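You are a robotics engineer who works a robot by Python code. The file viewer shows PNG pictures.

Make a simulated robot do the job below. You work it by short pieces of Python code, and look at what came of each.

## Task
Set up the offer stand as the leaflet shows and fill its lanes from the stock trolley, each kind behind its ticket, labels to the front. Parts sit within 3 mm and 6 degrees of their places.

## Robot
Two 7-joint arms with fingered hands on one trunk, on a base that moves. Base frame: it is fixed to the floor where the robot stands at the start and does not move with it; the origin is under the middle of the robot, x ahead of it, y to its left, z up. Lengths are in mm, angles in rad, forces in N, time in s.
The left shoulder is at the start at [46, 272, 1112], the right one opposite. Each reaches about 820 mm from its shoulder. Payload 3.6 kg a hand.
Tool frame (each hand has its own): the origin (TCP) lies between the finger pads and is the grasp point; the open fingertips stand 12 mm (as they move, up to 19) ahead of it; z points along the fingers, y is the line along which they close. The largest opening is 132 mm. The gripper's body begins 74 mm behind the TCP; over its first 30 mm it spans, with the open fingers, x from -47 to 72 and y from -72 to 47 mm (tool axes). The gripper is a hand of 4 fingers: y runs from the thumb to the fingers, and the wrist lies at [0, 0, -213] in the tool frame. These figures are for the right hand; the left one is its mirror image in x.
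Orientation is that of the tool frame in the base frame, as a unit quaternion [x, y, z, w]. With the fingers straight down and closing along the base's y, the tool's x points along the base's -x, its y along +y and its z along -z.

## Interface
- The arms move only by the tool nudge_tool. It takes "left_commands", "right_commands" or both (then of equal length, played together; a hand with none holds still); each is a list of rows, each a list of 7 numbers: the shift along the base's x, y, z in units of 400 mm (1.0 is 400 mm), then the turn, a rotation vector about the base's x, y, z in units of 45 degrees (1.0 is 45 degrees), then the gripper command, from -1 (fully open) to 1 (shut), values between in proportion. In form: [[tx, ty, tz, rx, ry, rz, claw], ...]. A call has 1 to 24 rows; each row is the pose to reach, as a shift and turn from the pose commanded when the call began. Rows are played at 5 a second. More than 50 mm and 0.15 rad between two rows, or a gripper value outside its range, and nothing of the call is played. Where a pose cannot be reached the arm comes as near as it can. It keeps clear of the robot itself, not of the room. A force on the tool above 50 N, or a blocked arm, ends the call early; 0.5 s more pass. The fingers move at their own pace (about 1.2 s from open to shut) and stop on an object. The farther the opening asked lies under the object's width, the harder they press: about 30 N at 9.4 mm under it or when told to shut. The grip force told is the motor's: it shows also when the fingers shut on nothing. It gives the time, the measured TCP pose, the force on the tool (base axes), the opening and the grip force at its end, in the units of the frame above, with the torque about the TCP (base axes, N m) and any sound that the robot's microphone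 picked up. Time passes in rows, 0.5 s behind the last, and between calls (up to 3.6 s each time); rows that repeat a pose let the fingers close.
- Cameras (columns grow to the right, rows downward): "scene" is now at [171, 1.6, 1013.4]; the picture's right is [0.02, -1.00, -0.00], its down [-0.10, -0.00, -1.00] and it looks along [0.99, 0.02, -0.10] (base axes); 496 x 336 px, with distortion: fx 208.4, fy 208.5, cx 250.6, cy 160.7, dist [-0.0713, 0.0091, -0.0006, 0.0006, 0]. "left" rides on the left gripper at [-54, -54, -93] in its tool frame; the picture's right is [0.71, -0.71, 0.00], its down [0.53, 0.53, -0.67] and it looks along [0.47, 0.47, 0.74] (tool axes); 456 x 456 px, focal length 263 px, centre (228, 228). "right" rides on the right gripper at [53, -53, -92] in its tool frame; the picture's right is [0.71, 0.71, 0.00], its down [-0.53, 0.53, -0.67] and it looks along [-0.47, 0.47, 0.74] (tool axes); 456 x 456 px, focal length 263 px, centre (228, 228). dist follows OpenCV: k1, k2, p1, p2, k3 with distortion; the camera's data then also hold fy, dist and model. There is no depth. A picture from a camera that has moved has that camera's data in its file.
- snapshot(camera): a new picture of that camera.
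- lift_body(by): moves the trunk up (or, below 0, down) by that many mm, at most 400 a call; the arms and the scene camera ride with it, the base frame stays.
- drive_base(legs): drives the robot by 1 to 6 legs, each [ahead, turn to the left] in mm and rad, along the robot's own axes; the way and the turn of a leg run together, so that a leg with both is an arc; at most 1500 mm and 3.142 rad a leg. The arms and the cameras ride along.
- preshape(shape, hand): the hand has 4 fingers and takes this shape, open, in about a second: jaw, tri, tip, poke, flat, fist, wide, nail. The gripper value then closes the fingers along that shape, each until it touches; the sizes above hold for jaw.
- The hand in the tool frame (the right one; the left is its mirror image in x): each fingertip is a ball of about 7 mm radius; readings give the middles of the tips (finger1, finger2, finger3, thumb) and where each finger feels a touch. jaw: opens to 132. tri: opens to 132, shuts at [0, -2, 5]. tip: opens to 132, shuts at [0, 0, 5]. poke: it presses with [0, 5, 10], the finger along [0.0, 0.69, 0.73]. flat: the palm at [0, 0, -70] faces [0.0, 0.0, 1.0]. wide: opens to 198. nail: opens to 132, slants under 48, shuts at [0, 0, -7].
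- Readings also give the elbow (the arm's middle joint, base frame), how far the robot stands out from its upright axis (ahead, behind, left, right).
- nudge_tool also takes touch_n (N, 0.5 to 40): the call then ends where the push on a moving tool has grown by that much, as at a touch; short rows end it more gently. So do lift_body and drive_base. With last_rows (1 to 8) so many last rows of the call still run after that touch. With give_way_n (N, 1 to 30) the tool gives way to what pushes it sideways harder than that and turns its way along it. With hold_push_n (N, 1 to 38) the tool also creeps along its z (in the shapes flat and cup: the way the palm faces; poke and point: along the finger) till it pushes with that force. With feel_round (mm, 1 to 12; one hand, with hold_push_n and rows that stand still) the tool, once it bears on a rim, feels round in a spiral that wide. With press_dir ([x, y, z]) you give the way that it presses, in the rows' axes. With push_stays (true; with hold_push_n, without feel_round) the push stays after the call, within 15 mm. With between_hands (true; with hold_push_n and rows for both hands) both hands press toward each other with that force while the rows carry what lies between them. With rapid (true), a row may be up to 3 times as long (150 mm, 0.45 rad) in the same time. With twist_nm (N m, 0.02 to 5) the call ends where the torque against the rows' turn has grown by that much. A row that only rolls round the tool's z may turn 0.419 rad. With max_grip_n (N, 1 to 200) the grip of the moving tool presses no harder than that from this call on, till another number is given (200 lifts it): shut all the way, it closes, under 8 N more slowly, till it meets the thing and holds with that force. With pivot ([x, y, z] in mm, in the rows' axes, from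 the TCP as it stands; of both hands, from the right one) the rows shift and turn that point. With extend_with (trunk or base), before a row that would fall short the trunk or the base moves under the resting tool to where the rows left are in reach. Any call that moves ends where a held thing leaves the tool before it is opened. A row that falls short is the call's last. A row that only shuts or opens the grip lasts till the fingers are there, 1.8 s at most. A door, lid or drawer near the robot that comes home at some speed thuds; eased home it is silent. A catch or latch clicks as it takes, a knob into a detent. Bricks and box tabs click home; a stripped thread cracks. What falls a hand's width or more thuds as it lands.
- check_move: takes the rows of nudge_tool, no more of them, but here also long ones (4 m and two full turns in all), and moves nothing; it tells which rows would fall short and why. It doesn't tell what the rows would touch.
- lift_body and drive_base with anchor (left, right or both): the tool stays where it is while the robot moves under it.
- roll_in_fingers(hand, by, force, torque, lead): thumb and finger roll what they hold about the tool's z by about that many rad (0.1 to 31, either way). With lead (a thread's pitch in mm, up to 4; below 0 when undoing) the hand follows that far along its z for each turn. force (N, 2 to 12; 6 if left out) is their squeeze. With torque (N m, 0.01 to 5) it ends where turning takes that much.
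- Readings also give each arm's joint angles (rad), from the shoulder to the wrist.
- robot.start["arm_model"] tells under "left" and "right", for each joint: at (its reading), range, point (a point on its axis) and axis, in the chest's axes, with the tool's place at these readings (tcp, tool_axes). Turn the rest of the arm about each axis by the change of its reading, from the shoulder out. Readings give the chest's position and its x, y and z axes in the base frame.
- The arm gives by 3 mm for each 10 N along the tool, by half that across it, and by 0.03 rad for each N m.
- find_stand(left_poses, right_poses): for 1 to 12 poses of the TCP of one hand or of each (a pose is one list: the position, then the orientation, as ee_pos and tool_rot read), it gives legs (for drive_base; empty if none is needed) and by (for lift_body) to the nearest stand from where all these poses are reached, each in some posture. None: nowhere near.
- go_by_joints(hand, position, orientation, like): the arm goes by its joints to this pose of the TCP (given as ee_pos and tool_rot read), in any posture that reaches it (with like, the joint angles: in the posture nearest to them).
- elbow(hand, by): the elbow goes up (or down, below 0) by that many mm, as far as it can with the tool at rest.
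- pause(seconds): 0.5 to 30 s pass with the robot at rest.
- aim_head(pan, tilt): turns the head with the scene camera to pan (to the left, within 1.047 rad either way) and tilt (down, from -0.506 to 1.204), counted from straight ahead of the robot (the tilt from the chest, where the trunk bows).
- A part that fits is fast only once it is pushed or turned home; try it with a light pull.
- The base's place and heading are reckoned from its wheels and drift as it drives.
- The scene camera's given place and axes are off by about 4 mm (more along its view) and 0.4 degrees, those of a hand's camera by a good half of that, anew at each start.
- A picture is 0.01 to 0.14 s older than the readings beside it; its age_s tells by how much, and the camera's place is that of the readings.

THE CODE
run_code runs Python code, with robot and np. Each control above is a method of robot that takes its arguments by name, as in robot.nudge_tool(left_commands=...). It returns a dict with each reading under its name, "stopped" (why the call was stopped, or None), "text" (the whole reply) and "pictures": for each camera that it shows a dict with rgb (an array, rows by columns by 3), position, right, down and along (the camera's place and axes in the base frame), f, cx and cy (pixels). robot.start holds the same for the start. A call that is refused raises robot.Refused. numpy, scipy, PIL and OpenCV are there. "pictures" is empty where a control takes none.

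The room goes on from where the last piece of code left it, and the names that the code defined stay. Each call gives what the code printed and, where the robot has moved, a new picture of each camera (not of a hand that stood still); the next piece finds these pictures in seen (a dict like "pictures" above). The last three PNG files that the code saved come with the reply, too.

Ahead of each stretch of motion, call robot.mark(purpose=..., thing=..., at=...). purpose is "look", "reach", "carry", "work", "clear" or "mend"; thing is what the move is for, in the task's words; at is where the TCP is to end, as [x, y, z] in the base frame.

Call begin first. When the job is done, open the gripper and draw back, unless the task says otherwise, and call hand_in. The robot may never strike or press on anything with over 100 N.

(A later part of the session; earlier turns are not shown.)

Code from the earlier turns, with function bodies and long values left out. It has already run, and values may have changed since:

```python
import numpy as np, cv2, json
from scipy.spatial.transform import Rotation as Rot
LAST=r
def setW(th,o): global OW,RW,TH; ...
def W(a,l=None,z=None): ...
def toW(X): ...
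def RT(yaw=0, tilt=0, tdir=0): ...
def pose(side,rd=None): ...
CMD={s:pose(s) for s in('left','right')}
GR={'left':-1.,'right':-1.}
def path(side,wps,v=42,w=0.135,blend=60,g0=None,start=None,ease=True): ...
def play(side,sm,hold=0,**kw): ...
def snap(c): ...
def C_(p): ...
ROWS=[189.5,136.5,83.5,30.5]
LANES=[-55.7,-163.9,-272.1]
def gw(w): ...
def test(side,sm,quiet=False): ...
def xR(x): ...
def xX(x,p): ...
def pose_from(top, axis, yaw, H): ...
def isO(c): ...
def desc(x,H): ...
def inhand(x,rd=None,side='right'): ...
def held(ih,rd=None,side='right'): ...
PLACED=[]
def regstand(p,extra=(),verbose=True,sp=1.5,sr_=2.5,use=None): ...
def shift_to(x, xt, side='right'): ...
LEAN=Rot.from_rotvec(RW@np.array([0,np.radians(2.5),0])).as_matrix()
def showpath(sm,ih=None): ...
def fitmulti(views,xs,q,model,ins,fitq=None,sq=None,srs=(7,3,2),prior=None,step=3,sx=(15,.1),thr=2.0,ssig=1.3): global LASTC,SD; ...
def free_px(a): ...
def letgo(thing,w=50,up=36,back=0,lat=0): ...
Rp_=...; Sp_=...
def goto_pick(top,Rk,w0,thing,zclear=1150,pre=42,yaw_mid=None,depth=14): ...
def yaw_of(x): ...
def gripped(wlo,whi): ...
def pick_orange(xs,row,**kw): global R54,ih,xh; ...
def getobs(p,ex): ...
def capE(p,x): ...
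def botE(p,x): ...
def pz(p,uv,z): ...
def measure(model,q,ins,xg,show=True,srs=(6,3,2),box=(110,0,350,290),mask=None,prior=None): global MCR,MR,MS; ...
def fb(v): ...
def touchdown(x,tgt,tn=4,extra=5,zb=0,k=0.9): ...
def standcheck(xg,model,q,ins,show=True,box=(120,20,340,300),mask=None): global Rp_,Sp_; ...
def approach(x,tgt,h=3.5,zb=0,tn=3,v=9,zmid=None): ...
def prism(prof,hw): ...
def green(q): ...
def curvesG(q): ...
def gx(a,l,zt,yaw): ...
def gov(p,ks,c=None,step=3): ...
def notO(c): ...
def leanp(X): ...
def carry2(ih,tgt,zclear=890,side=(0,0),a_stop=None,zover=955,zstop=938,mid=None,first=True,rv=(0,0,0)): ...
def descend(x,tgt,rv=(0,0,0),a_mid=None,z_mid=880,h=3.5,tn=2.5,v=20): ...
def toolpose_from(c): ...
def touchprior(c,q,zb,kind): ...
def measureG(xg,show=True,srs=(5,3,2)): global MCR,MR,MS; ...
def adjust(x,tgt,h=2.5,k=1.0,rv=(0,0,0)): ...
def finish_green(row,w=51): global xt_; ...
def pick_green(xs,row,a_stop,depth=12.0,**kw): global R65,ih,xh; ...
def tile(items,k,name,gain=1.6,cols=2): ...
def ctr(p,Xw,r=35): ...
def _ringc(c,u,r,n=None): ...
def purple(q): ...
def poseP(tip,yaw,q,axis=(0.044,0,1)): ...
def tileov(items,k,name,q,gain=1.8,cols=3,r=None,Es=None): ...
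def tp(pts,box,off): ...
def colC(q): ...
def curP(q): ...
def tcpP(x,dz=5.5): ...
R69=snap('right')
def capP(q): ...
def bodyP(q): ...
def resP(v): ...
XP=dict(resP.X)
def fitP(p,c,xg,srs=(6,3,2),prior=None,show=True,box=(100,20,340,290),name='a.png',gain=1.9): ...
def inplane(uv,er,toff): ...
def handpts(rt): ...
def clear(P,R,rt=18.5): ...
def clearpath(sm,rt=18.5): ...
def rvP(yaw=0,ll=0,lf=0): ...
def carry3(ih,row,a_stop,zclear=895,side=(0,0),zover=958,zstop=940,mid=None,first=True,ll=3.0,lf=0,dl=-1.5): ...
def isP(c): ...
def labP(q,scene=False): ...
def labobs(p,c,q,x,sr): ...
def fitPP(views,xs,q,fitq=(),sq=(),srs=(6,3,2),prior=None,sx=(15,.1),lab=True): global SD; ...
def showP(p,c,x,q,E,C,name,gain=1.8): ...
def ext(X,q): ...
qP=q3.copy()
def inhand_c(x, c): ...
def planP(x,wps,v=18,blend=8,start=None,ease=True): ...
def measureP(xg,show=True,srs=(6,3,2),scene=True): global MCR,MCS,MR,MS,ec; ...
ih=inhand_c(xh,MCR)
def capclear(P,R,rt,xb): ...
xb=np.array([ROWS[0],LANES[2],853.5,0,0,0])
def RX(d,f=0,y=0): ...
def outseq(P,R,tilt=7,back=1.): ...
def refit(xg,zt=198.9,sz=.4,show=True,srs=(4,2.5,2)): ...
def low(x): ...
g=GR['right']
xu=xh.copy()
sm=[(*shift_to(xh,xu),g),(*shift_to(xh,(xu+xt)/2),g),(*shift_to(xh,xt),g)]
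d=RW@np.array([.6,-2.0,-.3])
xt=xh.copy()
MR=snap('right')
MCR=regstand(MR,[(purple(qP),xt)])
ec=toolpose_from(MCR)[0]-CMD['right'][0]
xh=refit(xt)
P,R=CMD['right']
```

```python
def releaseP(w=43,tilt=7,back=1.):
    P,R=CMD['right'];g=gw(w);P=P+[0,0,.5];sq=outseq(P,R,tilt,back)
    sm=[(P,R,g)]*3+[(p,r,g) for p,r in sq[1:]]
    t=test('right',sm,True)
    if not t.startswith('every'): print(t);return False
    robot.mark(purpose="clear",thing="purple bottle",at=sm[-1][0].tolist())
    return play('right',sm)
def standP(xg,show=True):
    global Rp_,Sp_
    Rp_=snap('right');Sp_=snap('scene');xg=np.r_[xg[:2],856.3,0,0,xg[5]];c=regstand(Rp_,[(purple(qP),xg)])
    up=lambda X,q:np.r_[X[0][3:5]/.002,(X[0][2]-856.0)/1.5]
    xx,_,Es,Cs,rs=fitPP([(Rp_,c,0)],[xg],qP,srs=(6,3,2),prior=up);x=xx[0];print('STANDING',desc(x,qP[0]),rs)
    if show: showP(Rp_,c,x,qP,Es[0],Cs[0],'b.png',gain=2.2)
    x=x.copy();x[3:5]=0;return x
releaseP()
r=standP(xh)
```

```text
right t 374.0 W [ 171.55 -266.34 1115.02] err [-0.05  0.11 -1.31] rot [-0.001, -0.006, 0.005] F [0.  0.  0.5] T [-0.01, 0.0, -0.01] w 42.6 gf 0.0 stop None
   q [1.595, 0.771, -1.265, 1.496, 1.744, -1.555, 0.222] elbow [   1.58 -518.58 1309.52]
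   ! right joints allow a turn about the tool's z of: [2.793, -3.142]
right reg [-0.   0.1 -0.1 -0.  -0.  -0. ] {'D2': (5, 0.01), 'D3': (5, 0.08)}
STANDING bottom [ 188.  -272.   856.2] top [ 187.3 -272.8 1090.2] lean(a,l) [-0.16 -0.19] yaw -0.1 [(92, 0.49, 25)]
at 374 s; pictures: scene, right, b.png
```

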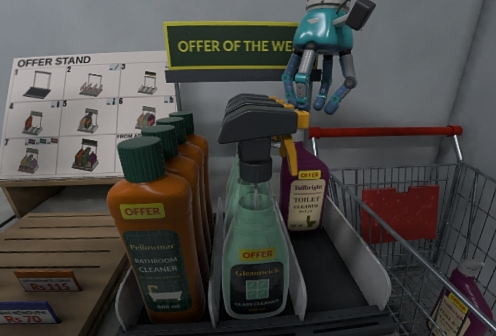

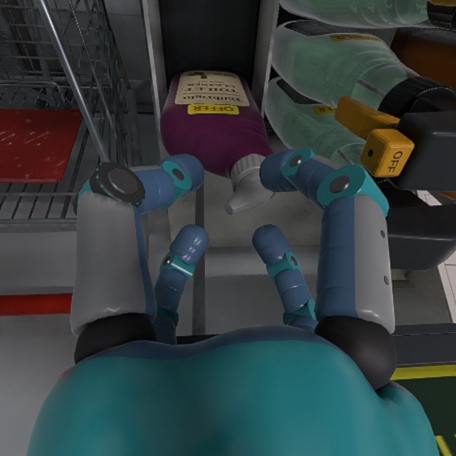

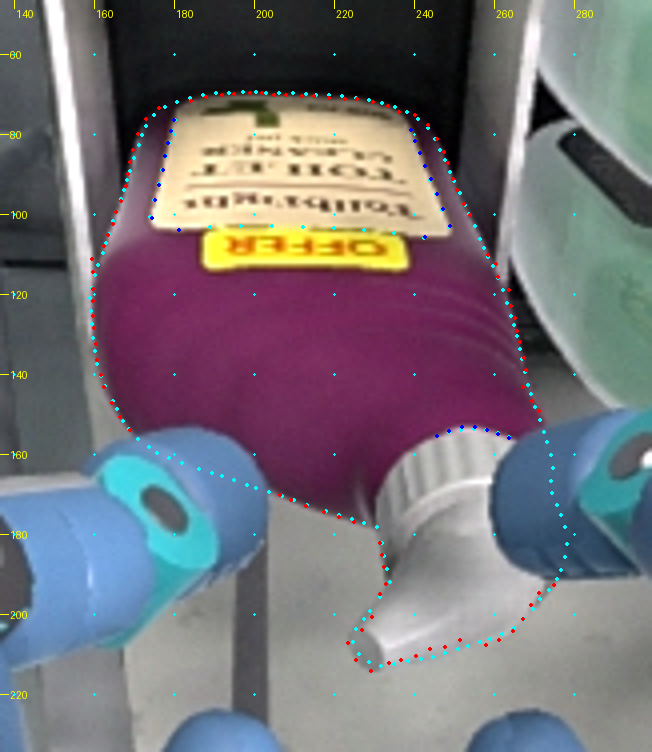

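```python
PLACED.append((purple(qP),r))
def floorP(a,l,yaw): return pose_from((a,l,592.3-.044*a),(0.044,0,1),yaw,0)
def fitpickP(p,xg,srs=(7,4,2.5,2),show=True):
    z0=xg[2];pr=lambda X,q:np.r_[(Rot.from_rotvec(X[0][3:]).as_matrix()[:2,2]-[0.044,0])/.005,(X[0][2]-z0)/1.5]
    c=C_(p);xx,_,Es,Cs,rs=fitPP([(p,c,0)],[xg],qP,srs=srs,prior=pr);x=xx[0];print(desc(x,qP[0]),rs,'collar',toW(xX(x,colC(qP))))
    if show: showP(p,c,x,qP,Es[0],Cs[0],'a.png',gain=2.2)
    return x
XP[2]=floorP(56.5,-617.5,-88.4);XP[3]=floorP(-45,-711,-88.9);XP[4]=floorP(-148.4,-522.3,89.4)
x=XP[2];Rk=LEAN@RT(45+yaw_of(x))
ok=goto_pick(tcpP(x,2.5),Rk,54,'purple bottle',zclear=1128,pre=42,depth=0)
R73=snap('right');xs=fitpickP(R73,x)
```

```text
[(161, -282, 1120), (141, -315, 1126), (133, -343, 1126), (129, -370, 1122), (126, -398, 1119), (122, -425, 1116), (119, -452, 1111), (116, -476, 1103), (113, -499, 1092), (109, -529, 1069), (106, -556, 1038), (103, -581, 1000), (100, -602, 962), (98, -613, 925), (96, -617, 889), (95, -617, 852), (94, -617, 834)]
17 rows: every row is in reach
right t 378.1 W [  93.48 -616.04  833.92] err [-0.25  0.73 -0.33] rot [-0.007, 0.0, 0.003] F [-0.41 -0.6   0.4 ] T [-0.04, 0.0, 0.05] w 53.1 gf 0.1 stop None
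   q [0.984, 1.269, -1.536, 1.457, 1.588, -0.991, 1.141] elbow [-128.31 -676.86 1213.92]
   ! right joints allow a turn about the tool's z of: [1.745, -4.014]
bottom [  56.1 -621.4  588.8] top [  66.2 -621.6  822.6] lean(a,l) [ 2.47 -0.04] yaw -88.9 [(95, 0.48, 24)] collar [  91.25 -621.06  788.84]
at 378 s; pictures: scene, right, a.png
```

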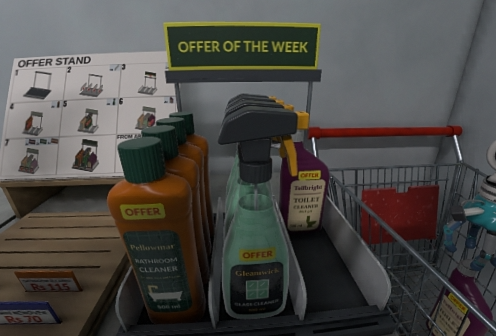

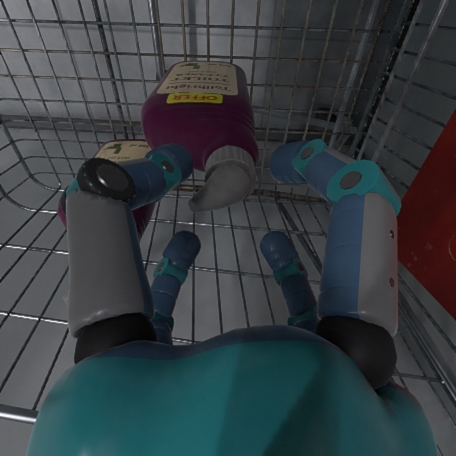

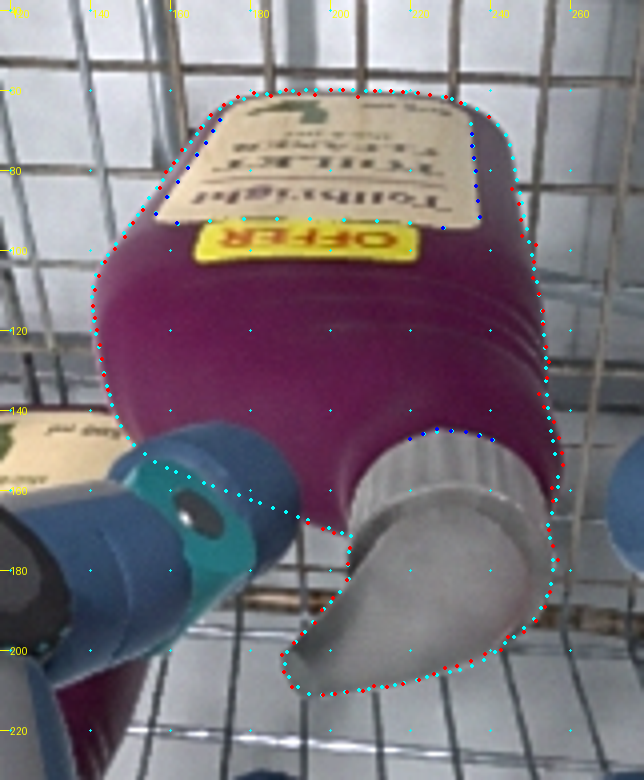

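```python
_=fitpickP(R69,floorP(157,-556,-92),show=False)
def touchP(c,zt=None):
    P,R=toolpose_from(c);tc=np.array(LAST['right_touch'])
    def pr(X,q):
        x=X[0];Tb=((P+tc@R.T-W(x[:3]))@xR(x)).mean(0);return np.r_[(Tb[:2]-[0,26.4])/.5,[] if zt is None else [(Tb[2]-zt)/.5]]
    return pr
def tib(c,x):
    P,R=toolpose_from(c);return ((P+np.array(LAST['right_touch'])@R.T-W(x[:3]))@xR(x)).mean(0)
def grabP(xs,dz=2.0,w0=50):
    global ih,xh,Rg1,ZT
    Pg=tcpP(xs,dz);Rk=LEAN@RT(45+yaw_of(xs));err=pose('right')[0]-CMD['right'][0];err[2]=0;Pc=Pg-.5*err
    sm=path('right',[(Pc,Rk,gw(w0))],v=22);sm+=[(Pc,Rk,gw(w0-3)),(Pc,Rk,gw(38)),(Pc,Rk,gw(24))]+[(Pc,Rk,1.)]*4
    play('right',sm);print(LAST['right_fingertips'])
    Rg1=snap('right');c=C_(Rg1);ok=gripped(29,39)
    xx,_,Es,Cs,rs=fitPP([(Rg1,c,0)],[xs],qP,srs=(8,4,2.5,2),prior=touchP(c) if ok else None);xh=xx[0];print(desc(xh,qP[0]),rs);showP(Rg1,c,xh,qP,Es[0],Cs[0],'b.png',gain=2.2)
    if ok: ZT=tib(c,xh)[2];print('touch',tib(c,xh))
    ih=inhand(xh);return ok and 196<ZT<204
def sagged(xh,ll=3.3):
    # pose after the expected sag about the collar
    c=xh[:3]+Rot.from_rotvec(xh[3:]).apply(colC(qP));Rn=Rot.from_rotvec(xh[3:])*Rot.from_rotvec([np.radians(ll),0,0]);return np.r_[c-Rn.apply(colC(qP)),Rn.as_rotvec()]
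def carryP(row,a_stop,sag=3.3,**kw):
    global ih,xh
    ih=inhand(sagged(xh,sag));sm=carry3(ih,row,a_stop,**kw);showpath(sm,ih);t=test('right',sm);clearpath(sm)
    if t.startswith('every'):
        robot.mark(purpose="carry",thing="purple bottle",at=W(ROWS[row],LANES[2]+24,1059).tolist())
        play('right',sm,hold=1);xh=measureP(held(ih),srs=(12,7,4,2.5,2))
if grabP(xs): carryP(1,122,ll=2.5,dl=-1)
```

```text
bottom [ 156.4 -556.1  584.1] top [ 165.4 -555.7  817.9] lean(a,l) [2.19 0.1 ] yaw -90.1 [(75, 0.67, 11)] collar [ 190.59 -555.84  784.28]
right t 381.2 W [  89.92 -619.8   788.62] err [-1.55  1.61 -2.22] rot [-0.009, 0.002, 0.0] F [ 0.89 -0.19 -1.4 ] T [-0.01, -0.03, -0.03] w 36.1 gf 28.2 stop None
   q [0.911, 1.185, -1.536, 1.342, 1.576, -0.927, 1.11] elbow [-117.29 -666.81 1186.52]
   ! right_touch: [[15.4, 0.1, 2.7], [0.5, 14.2, 1.2], [-15.0, 0.0, 2.0], [0.0, -16.4, 2.1]]
   ! right joints allow a turn about the tool's z of: [1.92, -4.014]
[[18.8, 0.1, 3.4], [0.2, 17.9, 2.2], [-18.5, -0.5, 2.5], [-0.2, -18.9, 1.9]]
bottom [  55.1 -622.   589.4] top [  65.2 -622.6  823.2] lean(a,l) [ 2.46 -0.16] yaw -88.8 [(97, 0.56, 23)]
touch [ -1.66  25.73 198.7 ]
[(69, -621, 593), (69, -621, 604), (70, -621, 629), (71, -621, 655), (73, -621, 688), (74, -621, 723), (76, -621, 759), (77, -621, 794), (79, -621, 829), (81, -621, 865), (82, -612, 894), (85, -597, 906), (88, -577, 914), (92, -556, 923), (95, -535, 932), (99, -514, 939), (102, -491, 945), (105, -463, 949), (107, -434, 950), (110, -405, 951), (112, -376, 952), (115, -346, 953), (118, -317, 953), (120, -297, 949), (121, -281, 943), (122, -273, 940)]
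26 rows: every row is in reach
clear {'grn': (26.8, 'noz1', 25), 'hdr': (71.2, 'sign', 25)}
right t 387.3 W [ 120.08 -255.71 1140.92] err [ 0.24 -0.04 -0.57] rot [-0.005, -0.012, -0.003] F [-0.57  0.5  -5.9 ] T [0.16, 0.05, -0.01] w 36.0 gf 30.4 stop None
   q [1.665, 0.784, -1.257, 1.689, 1.763, -1.641, 0.475] elbow [  -3.01 -515.58 1335.12]
   ! right_touch: [[15.0, 0.2, 2.8], [0.2, 14.9, 2.4], [-15.0, 0.1, 2.1], [0.1, -16.0, 1.8]]
   ! right joints allow a turn about the tool's z of: [2.618, -3.491]
right reg [-0.3  0.  -0.  -0.  -0.3 -0.2] {'D2': (5, -0.0), 'D3': (4, 0.0)}
bottom [ 127.1 -274.2  940.4] top [ 117.8 -282.7 1174.1] lean(a,l) [-2.28 -2.06] yaw -0.1 [(99, 0.44, 23)] [0.1 0.1 0.2 0.1 0.1 0.4]
touch in bottle [ -0.45  25.3  198.42] tool [ 118.88 -255.98 1141.73] clear {'grn': (27.3, 'noz1'), 'hdr': (73.0, 'sign')}
at 387 s; pictures: scene, right, b.png, a.png
```

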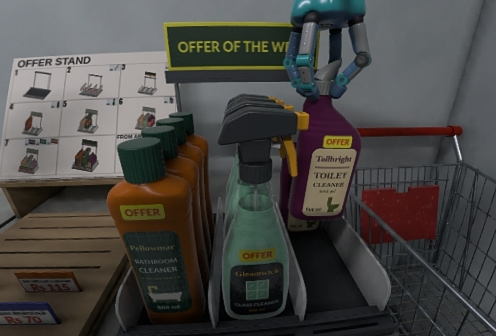

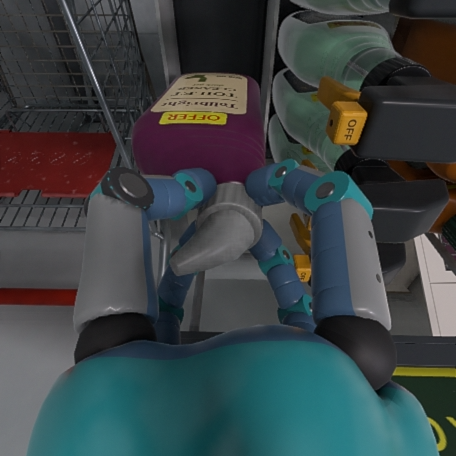

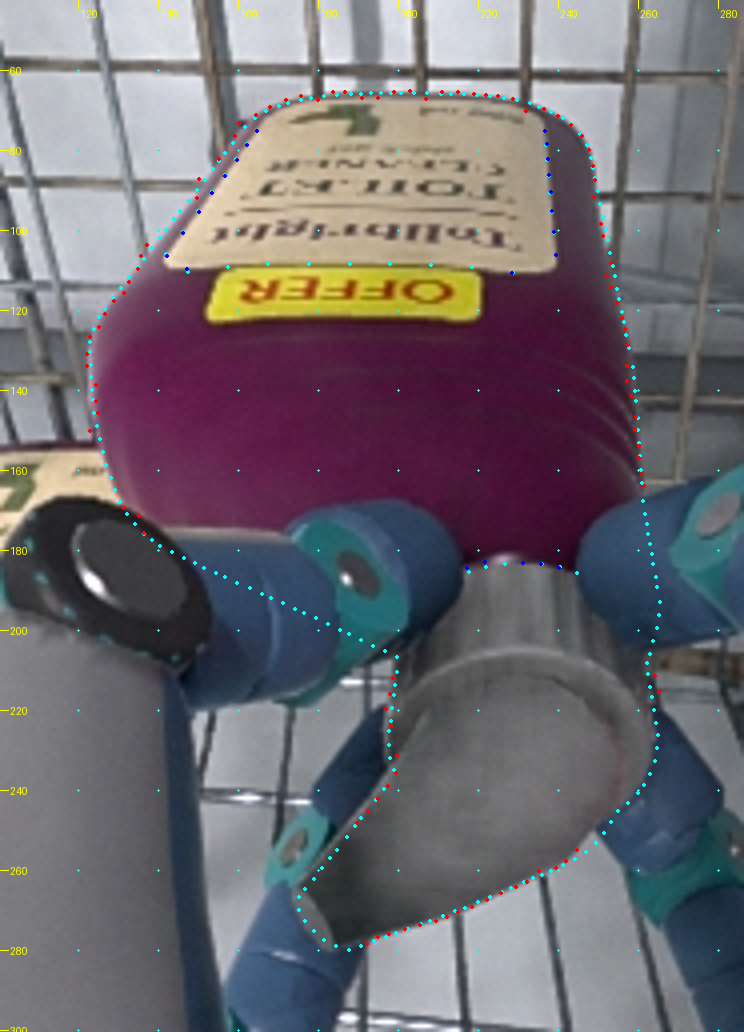

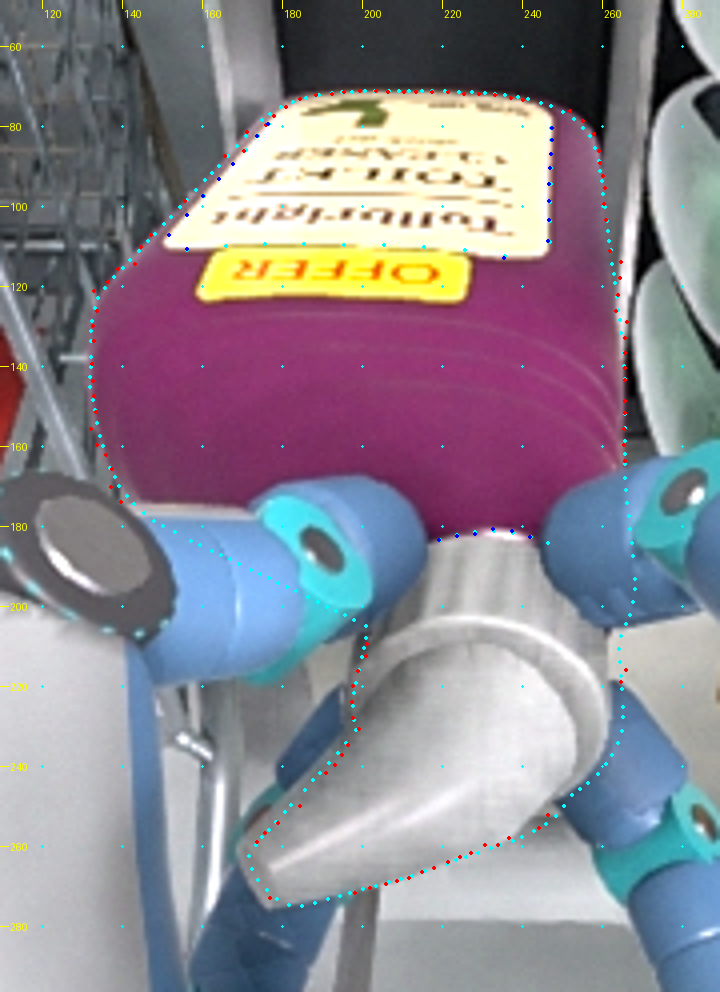

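```python
def descendP(x,row,a_mid,ll=1.0,z_mid=882,zh=860.5,da=-.4):
    l=LANES[2];a=ROWS[row]
    s1=planP(x,[((x[0]+.15*(a_mid-x[0]),l-.8,x[2]-11),2.2,.5),((a_mid,l-.8,z_mid),1.8,0)])
    s2=planP(x,[((.25*a_mid+.75*(a+da),l-.3,869),ll+.3,0),((a+da,l,zh),ll,0)],v=5.5,blend=3,start=s1[-1][:2],ease=False)
    cl=[clear(P+ec,R)['grn'][0] for P,R,_ in s1+s2];print(cl);t=test('right',s1+s2)
    if t.startswith('every') and min(cl)>3:
        play('right',s1) and play('right',s2,hold=1,touch_n=2.0)
        return measureP(np.array([a+da,l,zh,*rvP(0,ll,0)]))
xh=descendP(xh,1,ROWS[1]-6);print(low(xh))
```

```text
[21.9, 14.7, 12.4, 7.4, 7.5, 7.8, 8.3, 9.0, 10.5, 9.5]
10 rows: every row is in reach
right t 388.8 W [ 133.93 -253.66 1083.02] err [ 2.72 -0.27 -0.08] rot [-0.005, -0.009, 0.005] F [ 0.22  0.03 -6.9 ] T [0.09, -0.04, 0.0] w 36.0 gf 29.5 stop None
   q [1.573, 0.726, -1.304, 1.627, 1.693, -1.585, 0.424] elbow [   5.1  -508.26 1297.42]
   ! right_touch: [[15.2, 0.0, 2.5], [0.1, 14.0, 1.6], [-14.9, -0.1, 2.6], [0.3, -16.6, 1.3]]
   ! right joints allow a turn about the tool's z of: [2.618, -3.316]
right t 390.4 W [ 137.56 -249.7  1060.02] err [ 0.75  0.1  -1.29] rot [-0.001, -0.006, 0.005] F [ 0.7  -0.44 -6.4 ] T [0.09, 0.0, -0.01] w 36.0 gf 30.1 stop None
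   q [1.566, 0.695, -1.347, 1.595, 1.677, -1.548, 0.415] elbow [  10.27 -499.65 1288.92]
   ! right_touch: [[16.1, 0.5, 2.6], [0.2, 13.9, 2.6], [-14.7, 0.1, 1.7], [0.4, -16.2, 1.9]]
   ! right joints allow a turn about the tool's z of: [2.618, -3.316]
bottom [ 137.4 -270.4  859.1] top [ 136.2 -276.1 1093.1] lean(a,l) [-0.31 -1.41] yaw 0.3 [(96, 0.35, 20)] [0.1 0.1 0.2 0.1 0.1 0.3]
touch in bottle [ -0.78  25.48 198.32] tool [ 136.16 -249.77 1060.21] clear {'grn': (8.3, 'noz1'), 'hdr': (47.7, 'bar')}
858.1
at 391 s; pictures: scene, right, a.png
```

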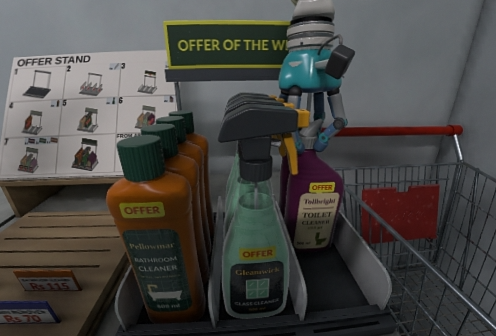

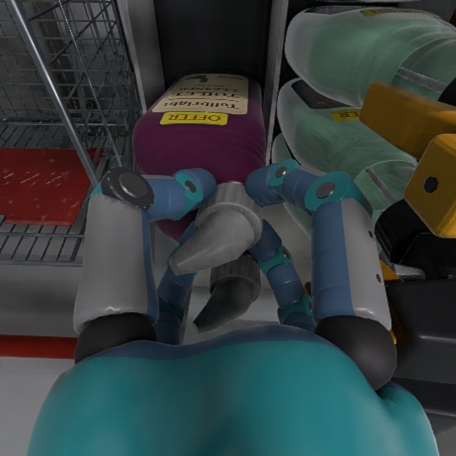

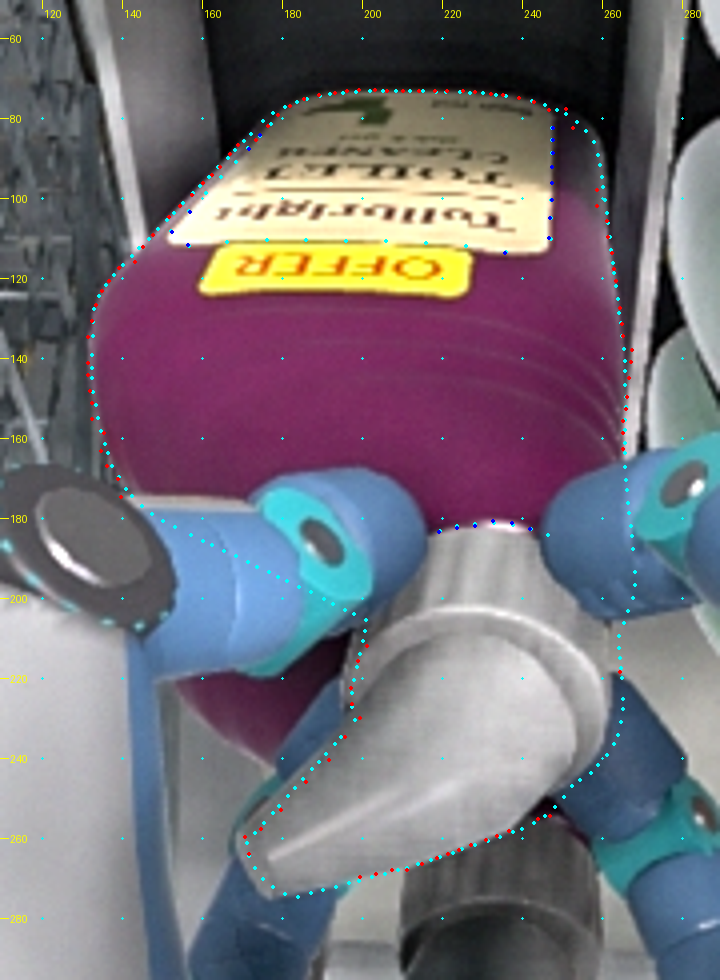

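```python
def landP(row,press=1.4,k=.8,tol=1.7):
    global xh,MR,MCR,ec
    P,R=CMD['right'];g=GR['right'];h=low(xh)-856.6;d=RW@np.array([ROWS[row]-xh[0],LANES[2]-xh[1],0])*k
    n=max(2,int(np.ceil((h+press)/1.8)));zs=np.linspace(min(.8,h*.4),h+press,n)
    play('right',[(P+d-[0,0,z],R,g) for z in zs],hold=2);F=LAST.get('right_mean force');print(F)
    xt=xh.copy();xt[:3]+=[*(RW.T@d)[:2],-h]
    MR=snap('right');MCR=regstand(MR,[(purple(qP),xt)]);ec=toolpose_from(MCR)[0]-CMD['right'][0];xh=refit(xt,zt=ZT)
    P,R=CMD['right'];xb=np.r_[xh[:2],856.3,0,0,0];print([(clear(p+ec,r,28.5)['grn'][0],capclear(p+ec,r,28.5,xb)) for p,r in outseq(P,R,5,.5)])
    return F[2]>-3.5 and np.hypot(xh[0]-ROWS[row],xh[1]-LANES[2])<tol
ZT=198.5
if landP(1):
    releaseP(w=43,tilt=5,back=.5);r=standP(xh)
```

```text
right t 391.4 W [ 136.96 -250.24 1059.62] err [0.9  0.93 1.21] rot [0.0, -0.004, 0.005] F [-0.16  0.79 -4.4 ] T [0.1, 0.03, -0.01] w 36.0 gf 30.0 stop None
   q [1.56, 0.698, -1.349, 1.599, 1.676, -1.546, 0.415] elbow [   9.35 -500.19 1287.32]
   ! right_touch: [[16.0, -0.4, 3.3], [-0.4, 13.8, 1.8], [-14.8, 0.3, 2.6], [0.1, -15.4, 2.1]]
   ! right joints allow a turn about the tool's z of: [2.618, -3.316]
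[-0.18, 0.25, -4.06]
bottom [ 137.2 -272.5  858.5] top [ 136.6 -277.1 1092.5] lean(a,l) [-0.14 -1.13] yaw 0.4 [(96, 0.34, 18)] low 857.7
[(6.7, 2.5), (7.0, 2.6), (6.9, 2.6), (4.3, 2.7), (5.0, 5.8), (11.2, 10.2), (20.9, 22.8)]
at 391 s; pictures: scene, a.png
```

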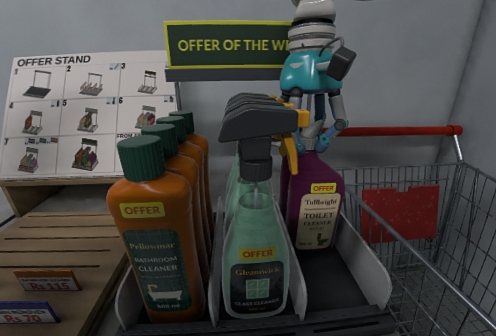

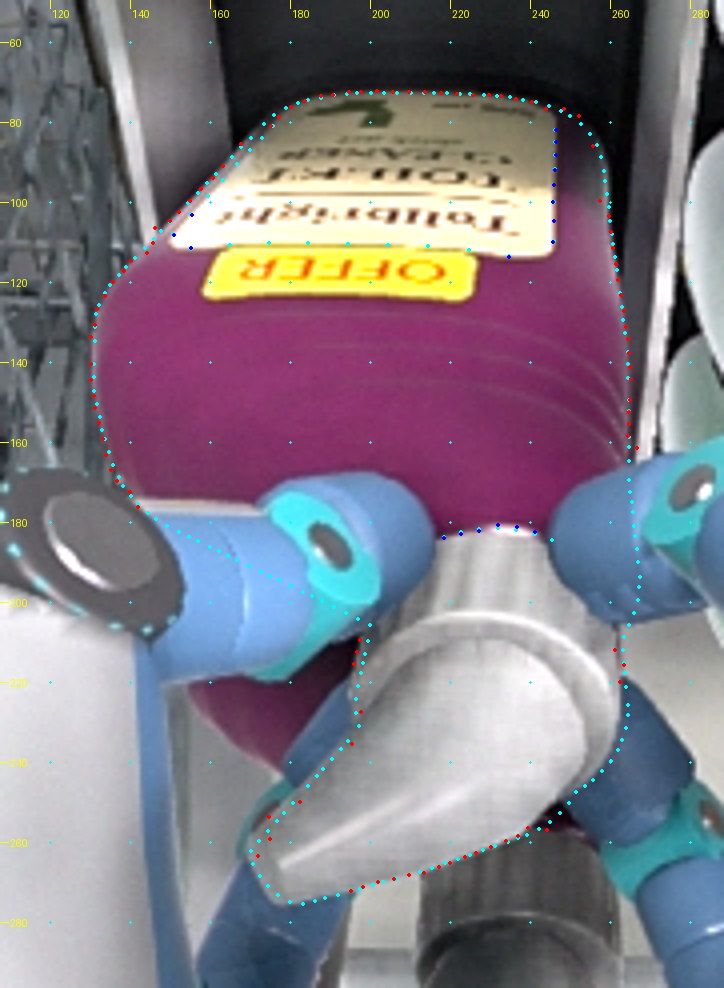

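```python
def releaseP(w=43,tilt=5,back=.5,dz=0):
    P,R=CMD['right'];g=gw(w);P=P+[0,0,dz];sq=outseq(P,R,tilt,back)
    sm=[(P,R,g)]*3+[(p,r,g) for p,r in sq[2:]]
    t=test('right',sm,True)
    if not t.startswith('every'): print(t);return False
    robot.mark(purpose="clear",thing="purple bottle",at=sm[-1][0].tolist())
    return play('right',sm)
releaseP(dz=-.3);r=standP(xh)
```

```text
right t 393.9 W [ 129.49 -264.2  1116.02] err [-0.57  0.97 -0.09] rot [-0.001, -0.011, 0.004] F [ 0.03  0.41 -0.1 ] T [-0.01, 0.0, 0.01] w 42.8 gf 0.1 stop None
   q [1.599, 0.806, -1.251, 1.662, 1.765, -1.592, 0.398] elbow [  -3.91 -525.61 1311.82]
   ! right joints allow a turn about the tool's z of: [2.618, -3.316]
right reg [-0.6  0.1 -0.1 -0.  -0.5 -0.3] {'D2': (5, 0.1), 'D3': (4, 0.2)}
STANDING bottom [ 136.5 -272.5  856.7] top [ 135.7 -273.5 1090.7] lean(a,l) [-0.19 -0.23] yaw 0.4 [(78, 0.35, 23)]
at 394 s; pictures: scene, right, b.png
```

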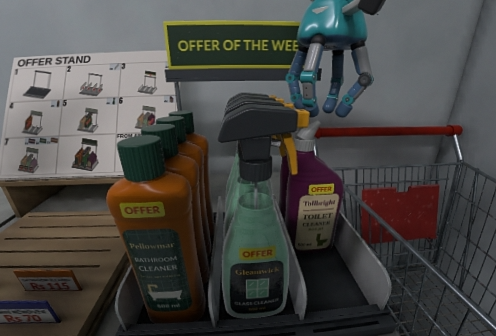

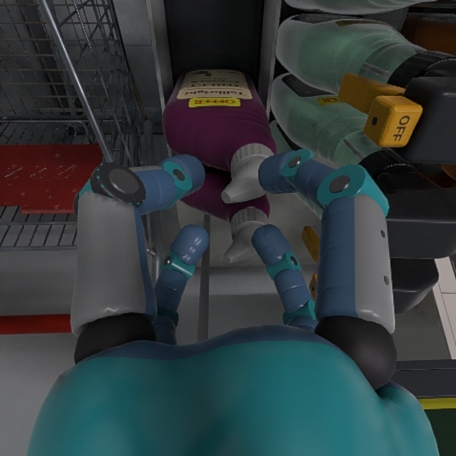

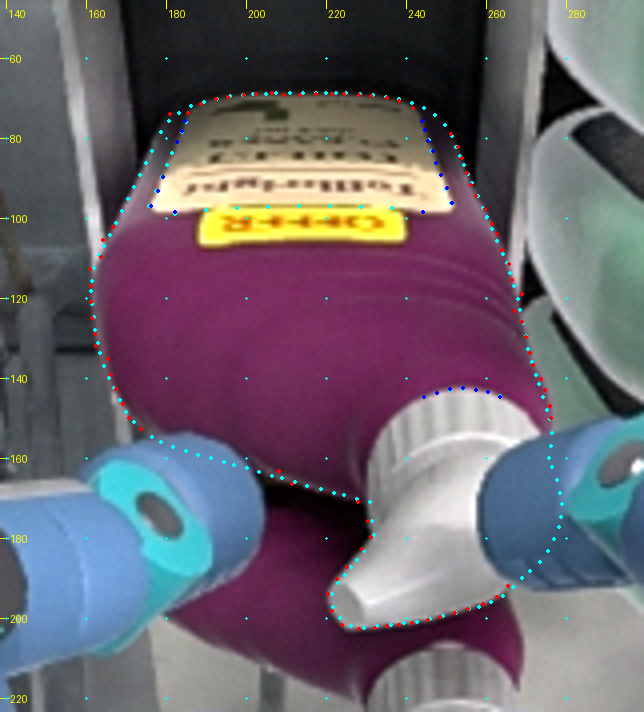

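```python
PLACED.append((purple(qP),r))
x=XP[3]=floorP(-45,-713.5,-88.9);Rk=LEAN@RT(45+yaw_of(x))
ok=goto_pick(tcpP(x,2.5),Rk,54,'purple bottle',zclear=1128,pre=42,depth=0)
R74=snap('right');xs=fitpickP(R74,x)
```

```text
[(130, -284, 1120), (128, -321, 1126), (119, -358, 1125), (108, -394, 1121), (97, -431, 1118), (86, -468, 1115), (74, -505, 1111), (64, -539, 1103), (53, -572, 1089), (40, -608, 1064), (27, -639, 1033), (16, -668, 1000), (5, -694, 965), (-2, -709, 928), (-5, -713, 893), (-7, -713, 857), (-8, -713, 839)]
17 rows: every row is in reach
right t 398.3 W [  -8.24 -711.9   837.52] err [-0.48  1.09 -1.2 ] rot [-0.009, 0.003, 0.004] F [ 0.54 -0.6  -0.4 ] T [0.01, -0.03, 0.0] w 54.8 gf 0.1 stop None
   q [0.869, 1.569, -1.62, 1.597, 1.682, -0.815, 0.929] elbow [-200.97 -716.83 1255.62]
   ! right joints allow a turn about the tool's z of: [2.094, -3.84]
bottom [ -44.  -714.1  594.1] top [ -33.9 -713.1  827.9] lean(a,l) [2.47 0.24] yaw -87.7 [(106, 0.37, 24)] collar [  -8.91 -712.2   794.12]
at 398 s; pictures: scene, right, a.png
```

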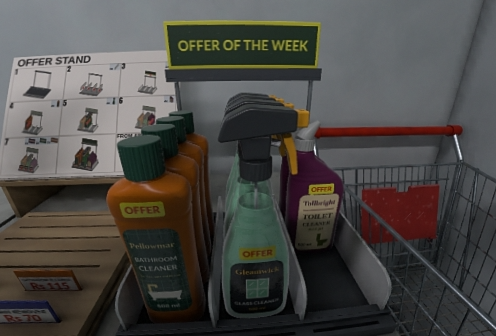

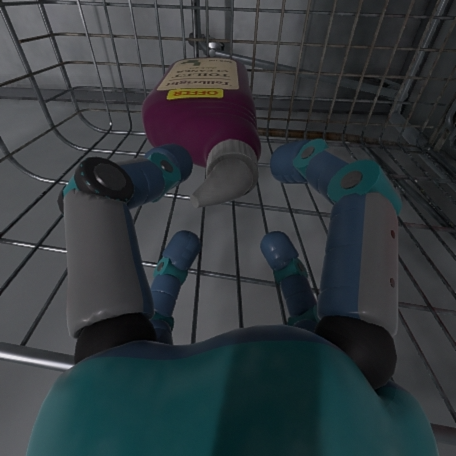

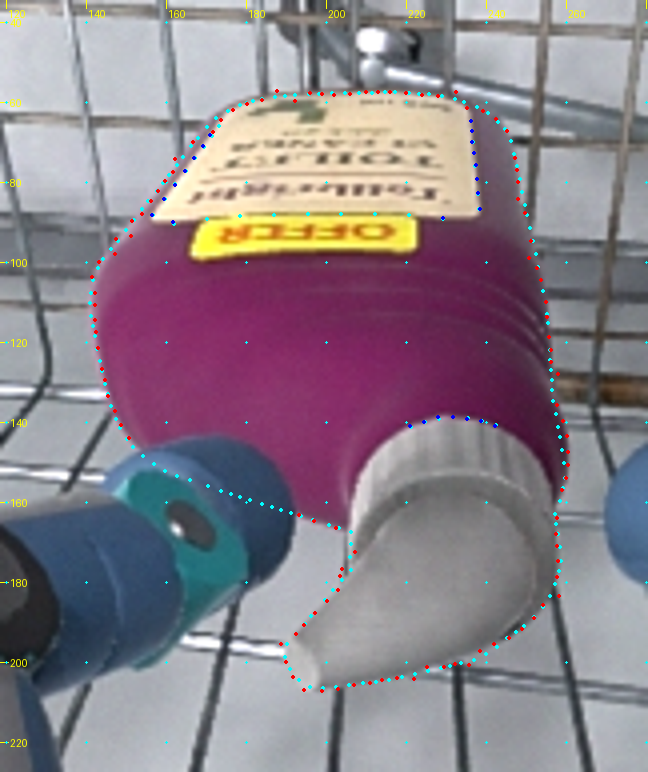

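```python
if grabP(xs): carryP(2,68,ll=2.3,dl=-1,sag=2.9)
```

```text
right t 401.2 W [  -9.5  -711.59  795.82] err [-0.92  1.15 -0.3 ] rot [-0.008, 0.004, -0.0] F [0.16 1.11 0.4 ] T [0.03, -0.05, 0.01] w 33.8 gf 30.3 stop None
   q [0.805, 1.471, -1.625, 1.497, 1.676, -0.749, 0.901] elbow [-189.91 -709.85 1230.52]
   ! right_touch: [[16.0, 0.0, 3.2], [0.1, 13.6, 2.2], [-13.8, -0.1, 2.8], [0.5, -16.3, 3.1]]
   ! right joints allow a turn about the tool's z of: [2.094, -3.84]
[[18.6, 0.1, 3.9], [0.7, 17.1, 2.2], [-18.2, 0.4, 3.2], [0.1, -18.8, 3.2]]
bottom [ -43.4 -714.5  594.4] top [ -33.3 -712.7  828.2] lean(a,l) [2.48 0.44] yaw -87.3 [(105, 0.49, 25)]
touch [ -1.34  26.08 199.78]
[(-31, -714, 596), (-31, -714, 606), (-30, -714, 631), (-29, -714, 657), (-27, -714, 689), (-26, -714, 724), (-24, -714, 759), (-23, -714, 793), (-21, -714, 828), (-20, -714, 863), (-16, -705, 894), (-9, -685, 907), (0, -661, 918), (8, -636, 928), (17, -611, 938), (24, -584, 944), (29, -555, 948), (32, -525, 949), (36, -495, 950), (40, -465, 951), (44, -436, 951), (48, -406, 952), (52, -376, 953), (56, -346, 953), (61, -315, 953), (64, -296, 949), (67, -281, 943), (68, -273, 940)]
28 rows: every row is in reach
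clear {'grn': (29.0, 'noz2', 27), 'hdr': (122.3, 'sign', 27)}
right t 408.6 W [  68.47 -255.67 1143.42] err [ 0.61  0.33 -0.24] rot [-0.003, -0.005, 0.004] F [ 0.06  0.51 -5.9 ] T [0.13, -0.02, 0.0] w 33.9 gf 30.3 stop None
   q [1.66, 0.838, -1.211, 1.888, 1.813, -1.646, 0.627] elbow [  -8.84 -531.56 1334.32]
   ! right_touch: [[15.0, -0.3, 2.7], [0.0, 13.8, 1.8], [-15.0, -0.7, 3.0], [0.1, -15.7, 3.0]]
   ! right joints allow a turn about the tool's z of: [2.443, -3.665]
right reg [-0.3 -0.1 -0.2  0.2 -1.3  1. ] {'D2': (3, 0.09), 'D3': (3, 0.21), 'Fin': (20, 0.01)}
bottom [  70.3 -270.3  939.3] top [  66.6 -284.  1172.9] lean(a,l) [-0.89 -3.37] yaw 0.1 [(93, 0.48, 20)] [0.1 0.2 0.2 0.1 0.1 0.4]
touch in bottle [ -0.75  26.12 200.09] tool [  66.85 -255.44 1143.13] clear {'grn': (28.2, 'noz2'), 'hdr': (123.6, 'sign')}
at 409 s; pictures: scene, right, b.png, a.png
```

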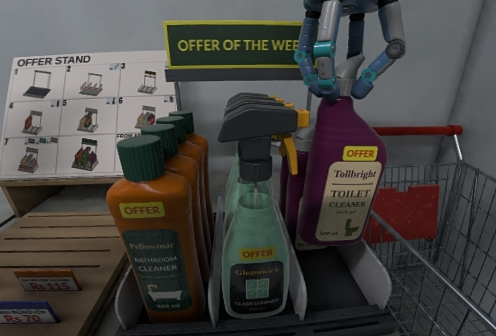

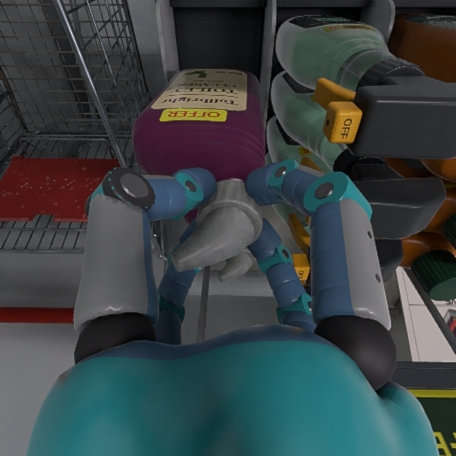

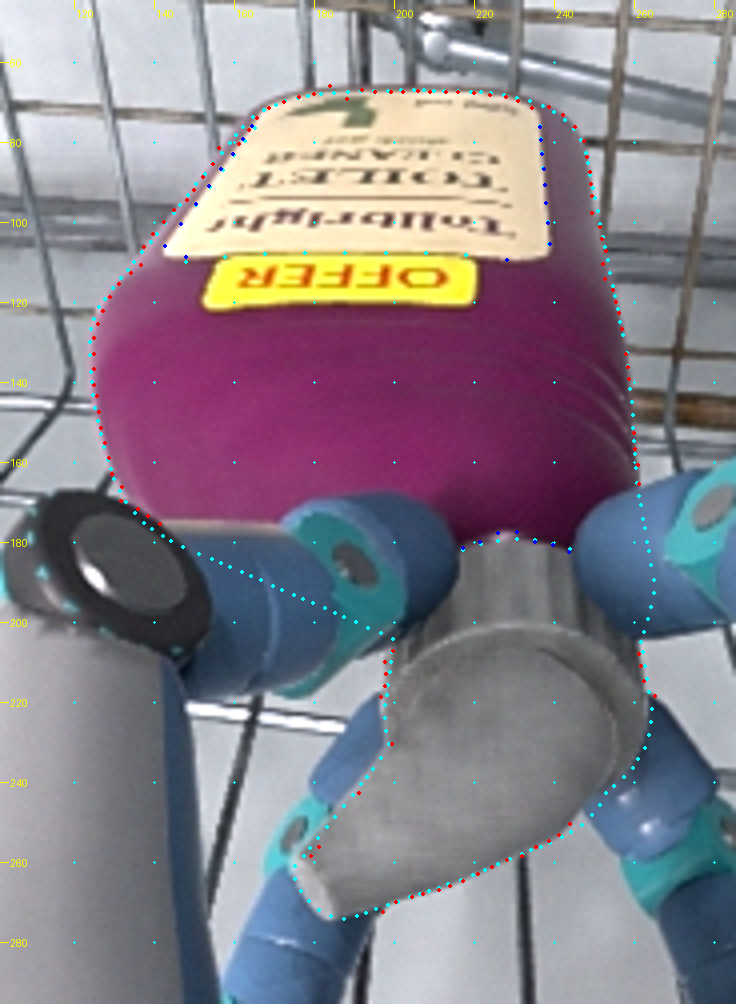

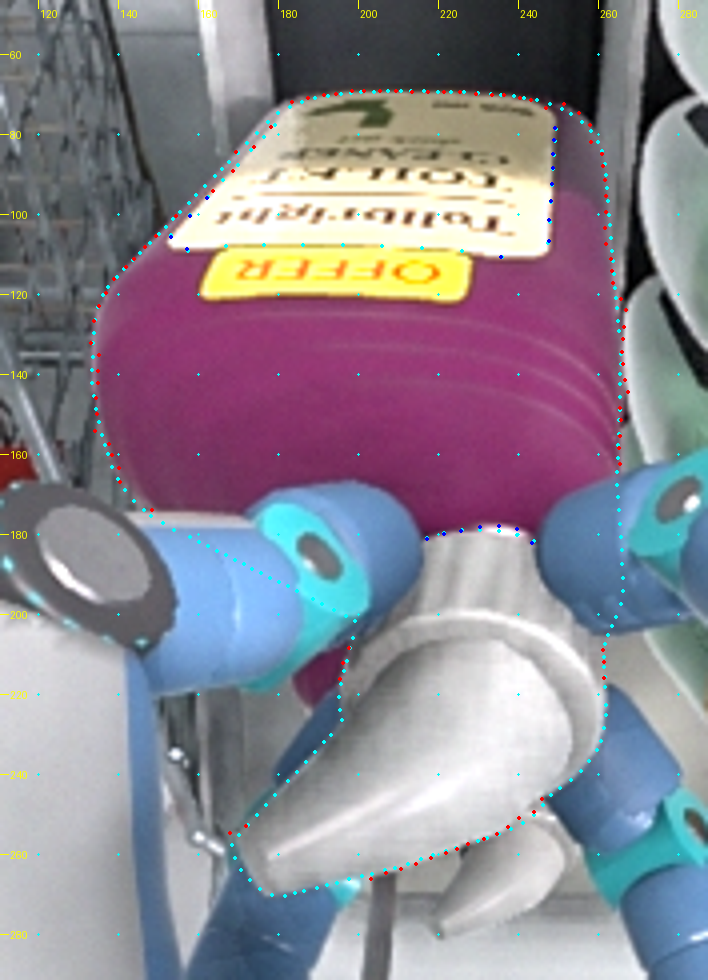

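```python
ZT=200.0
xh=descendP(xh,2,ROWS[2]-6,da=-.8);print(low(xh))
```

```text
[22.2, 14.2, 10.2, 4.7, 4.9, 5.1, 5.5, 6.1, 7.5, 8.6]
10 rows: every row is in reach
right t 410.8 W [  76.72 -253.98 1086.02] err [-1.61 -0.95  0.1 ] rot [-0.004, -0.006, 0.006] F [ 0.19 -0.38 -5.6 ] T [0.12, 0.02, 0.0] w 33.9 gf 30.2 stop None
   q [1.576, 0.778, -1.285, 1.861, 1.705, -1.597, 0.618] elbow [   0.76 -521.99 1304.72]
   ! right_touch: [[15.0, 0.3, 3.2], [0.6, 13.6, 3.9], [-14.8, -0.4, 3.5], [0.3, -16.0, 4.1]]
   ! right joints allow a turn about the tool's z of: [2.443, -3.491]
right t 412.6 W [  83.07 -248.82 1062.92] err [-0.46  0.57 -1.2 ] rot [-0.0, -0.004, 0.004] F [-0.19 -0.25 -6.6 ] T [0.14, -0.05, -0.01] w 33.9 gf 29.6 stop None
   q [1.548, 0.742, -1.312, 1.831, 1.66, -1.576, 0.613] elbow [   7.6  -511.83 1288.72]
   ! right_touch: [[15.3, -0.6, 3.8], [-0.1, 13.8, 2.8], [-14.8, 0.7, 3.0], [-0.5, -15.6, 3.3]]
   ! right joints allow a turn about the tool's z of: [2.443, -3.491]
right reg [-0.5  0.1 -0.1 -0.  -0.3 -0.2] {'D2': (4, -0.0), 'D3': (3, 0.2)}
bottom [  84.7 -271.6  859.9] top [  82.8 -273.9 1093.9] lean(a,l) [-0.47 -0.57] yaw -0.3 [(89, 0.37, 18)] [0.1 0.2 0.2 0.1 0.1 0.4]
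touch in bottle [ -0.19  24.99 199.59] tool [  83.34 -248.03 1062.93] clear {'grn': (9.0, 'noz3'), 'hdr': (101.9, 'bar')}
859.4
at 413 s; pictures: scene, right, a.png
```

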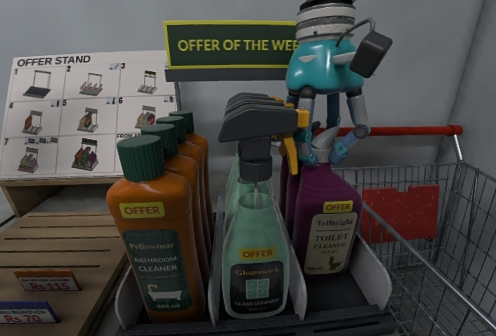

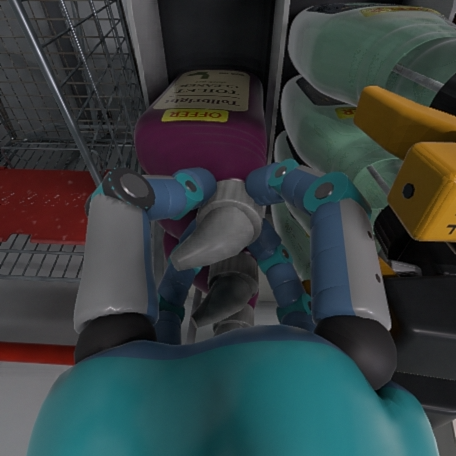

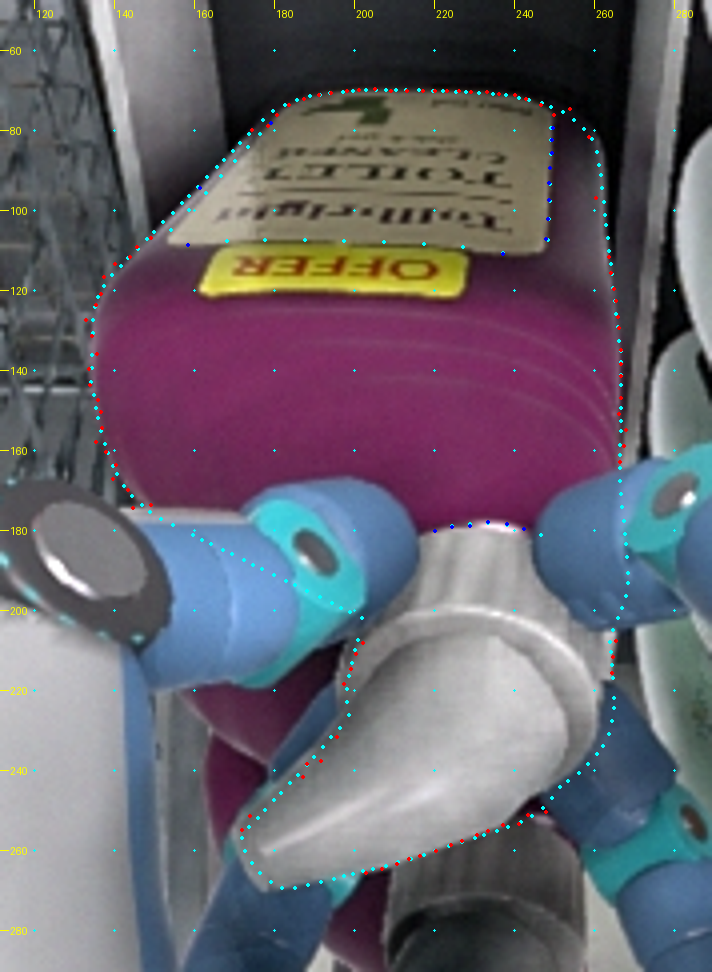

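```python
if landP(2,press=1.4,k=.6):
    releaseP();r=standP(xh)
```

```text
right t 414.3 W [  82.53 -247.59 1060.42] err [-0.27  2.14  0.5 ] rot [-0.0, -0.004, 0.004] F [ 0.47  0.79 -1.4 ] T [0.11, 0.04, -0.01] w 33.9 gf 30.1 stop None
   q [1.543, 0.74, -1.316, 1.834, 1.653, -1.571, 0.616] elbow [   5.23 -513.26 1287.02]
   ! right_touch: [[15.5, -0.1, 3.0], [-0.2, 14.0, 1.0], [-13.3, 0.3, 3.1], [-0.6, -16.6, 2.5]]
   ! right joints allow a turn about the tool's z of: [2.443, -3.491]
[-0.79, 1.2, -1.14]
right reg [ 0.2 -0.   0.   0.   0.2  0.1] {'D2': (4, -0.01), 'D3': (3, -0.1)}
bottom [  83.1 -273.7  858.2] top [  82.4 -273.1 1092.2] lean(a,l) [-0.16  0.16] yaw 0.0 [(85, 0.46, 17)] low 858.1
[(5.1, 5.4), (5.1, 5.4), (4.6, 5.5), (2.1, 5.6), (2.2, 8.1), (7.3, 8.6), (17.6, 22.6)]
right t 417.8 W [  75.98 -263.22 1118.32] err [-0.82  0.5   0.4 ] rot [0.001, -0.011, 0.004] F [ 0.38 -1.07  0.4 ] T [-0.01, -0.02, 0.02] w 43.6 gf 0.1 stop None
   q [1.581, 0.857, -1.21, 1.892, 1.761, -1.606, 0.588] elbow [  -9.76 -544.53 1312.62]
   ! right joints allow a turn about the tool's z of: [2.443, -3.491]
right reg [ 0.2  0.1 -0.1 -0.   0.1  0.1] {'D2': (4, 0.19), 'D3': (3, 0.15)}
STANDING bottom [  82.1 -272.9  856.6] top [  81.3 -273.8 1090.6] lean(a,l) [-0.18 -0.22] yaw 0.4 [(80, 0.48, 19)]
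at 418 s; pictures: scene, right, a.png, b.png
```

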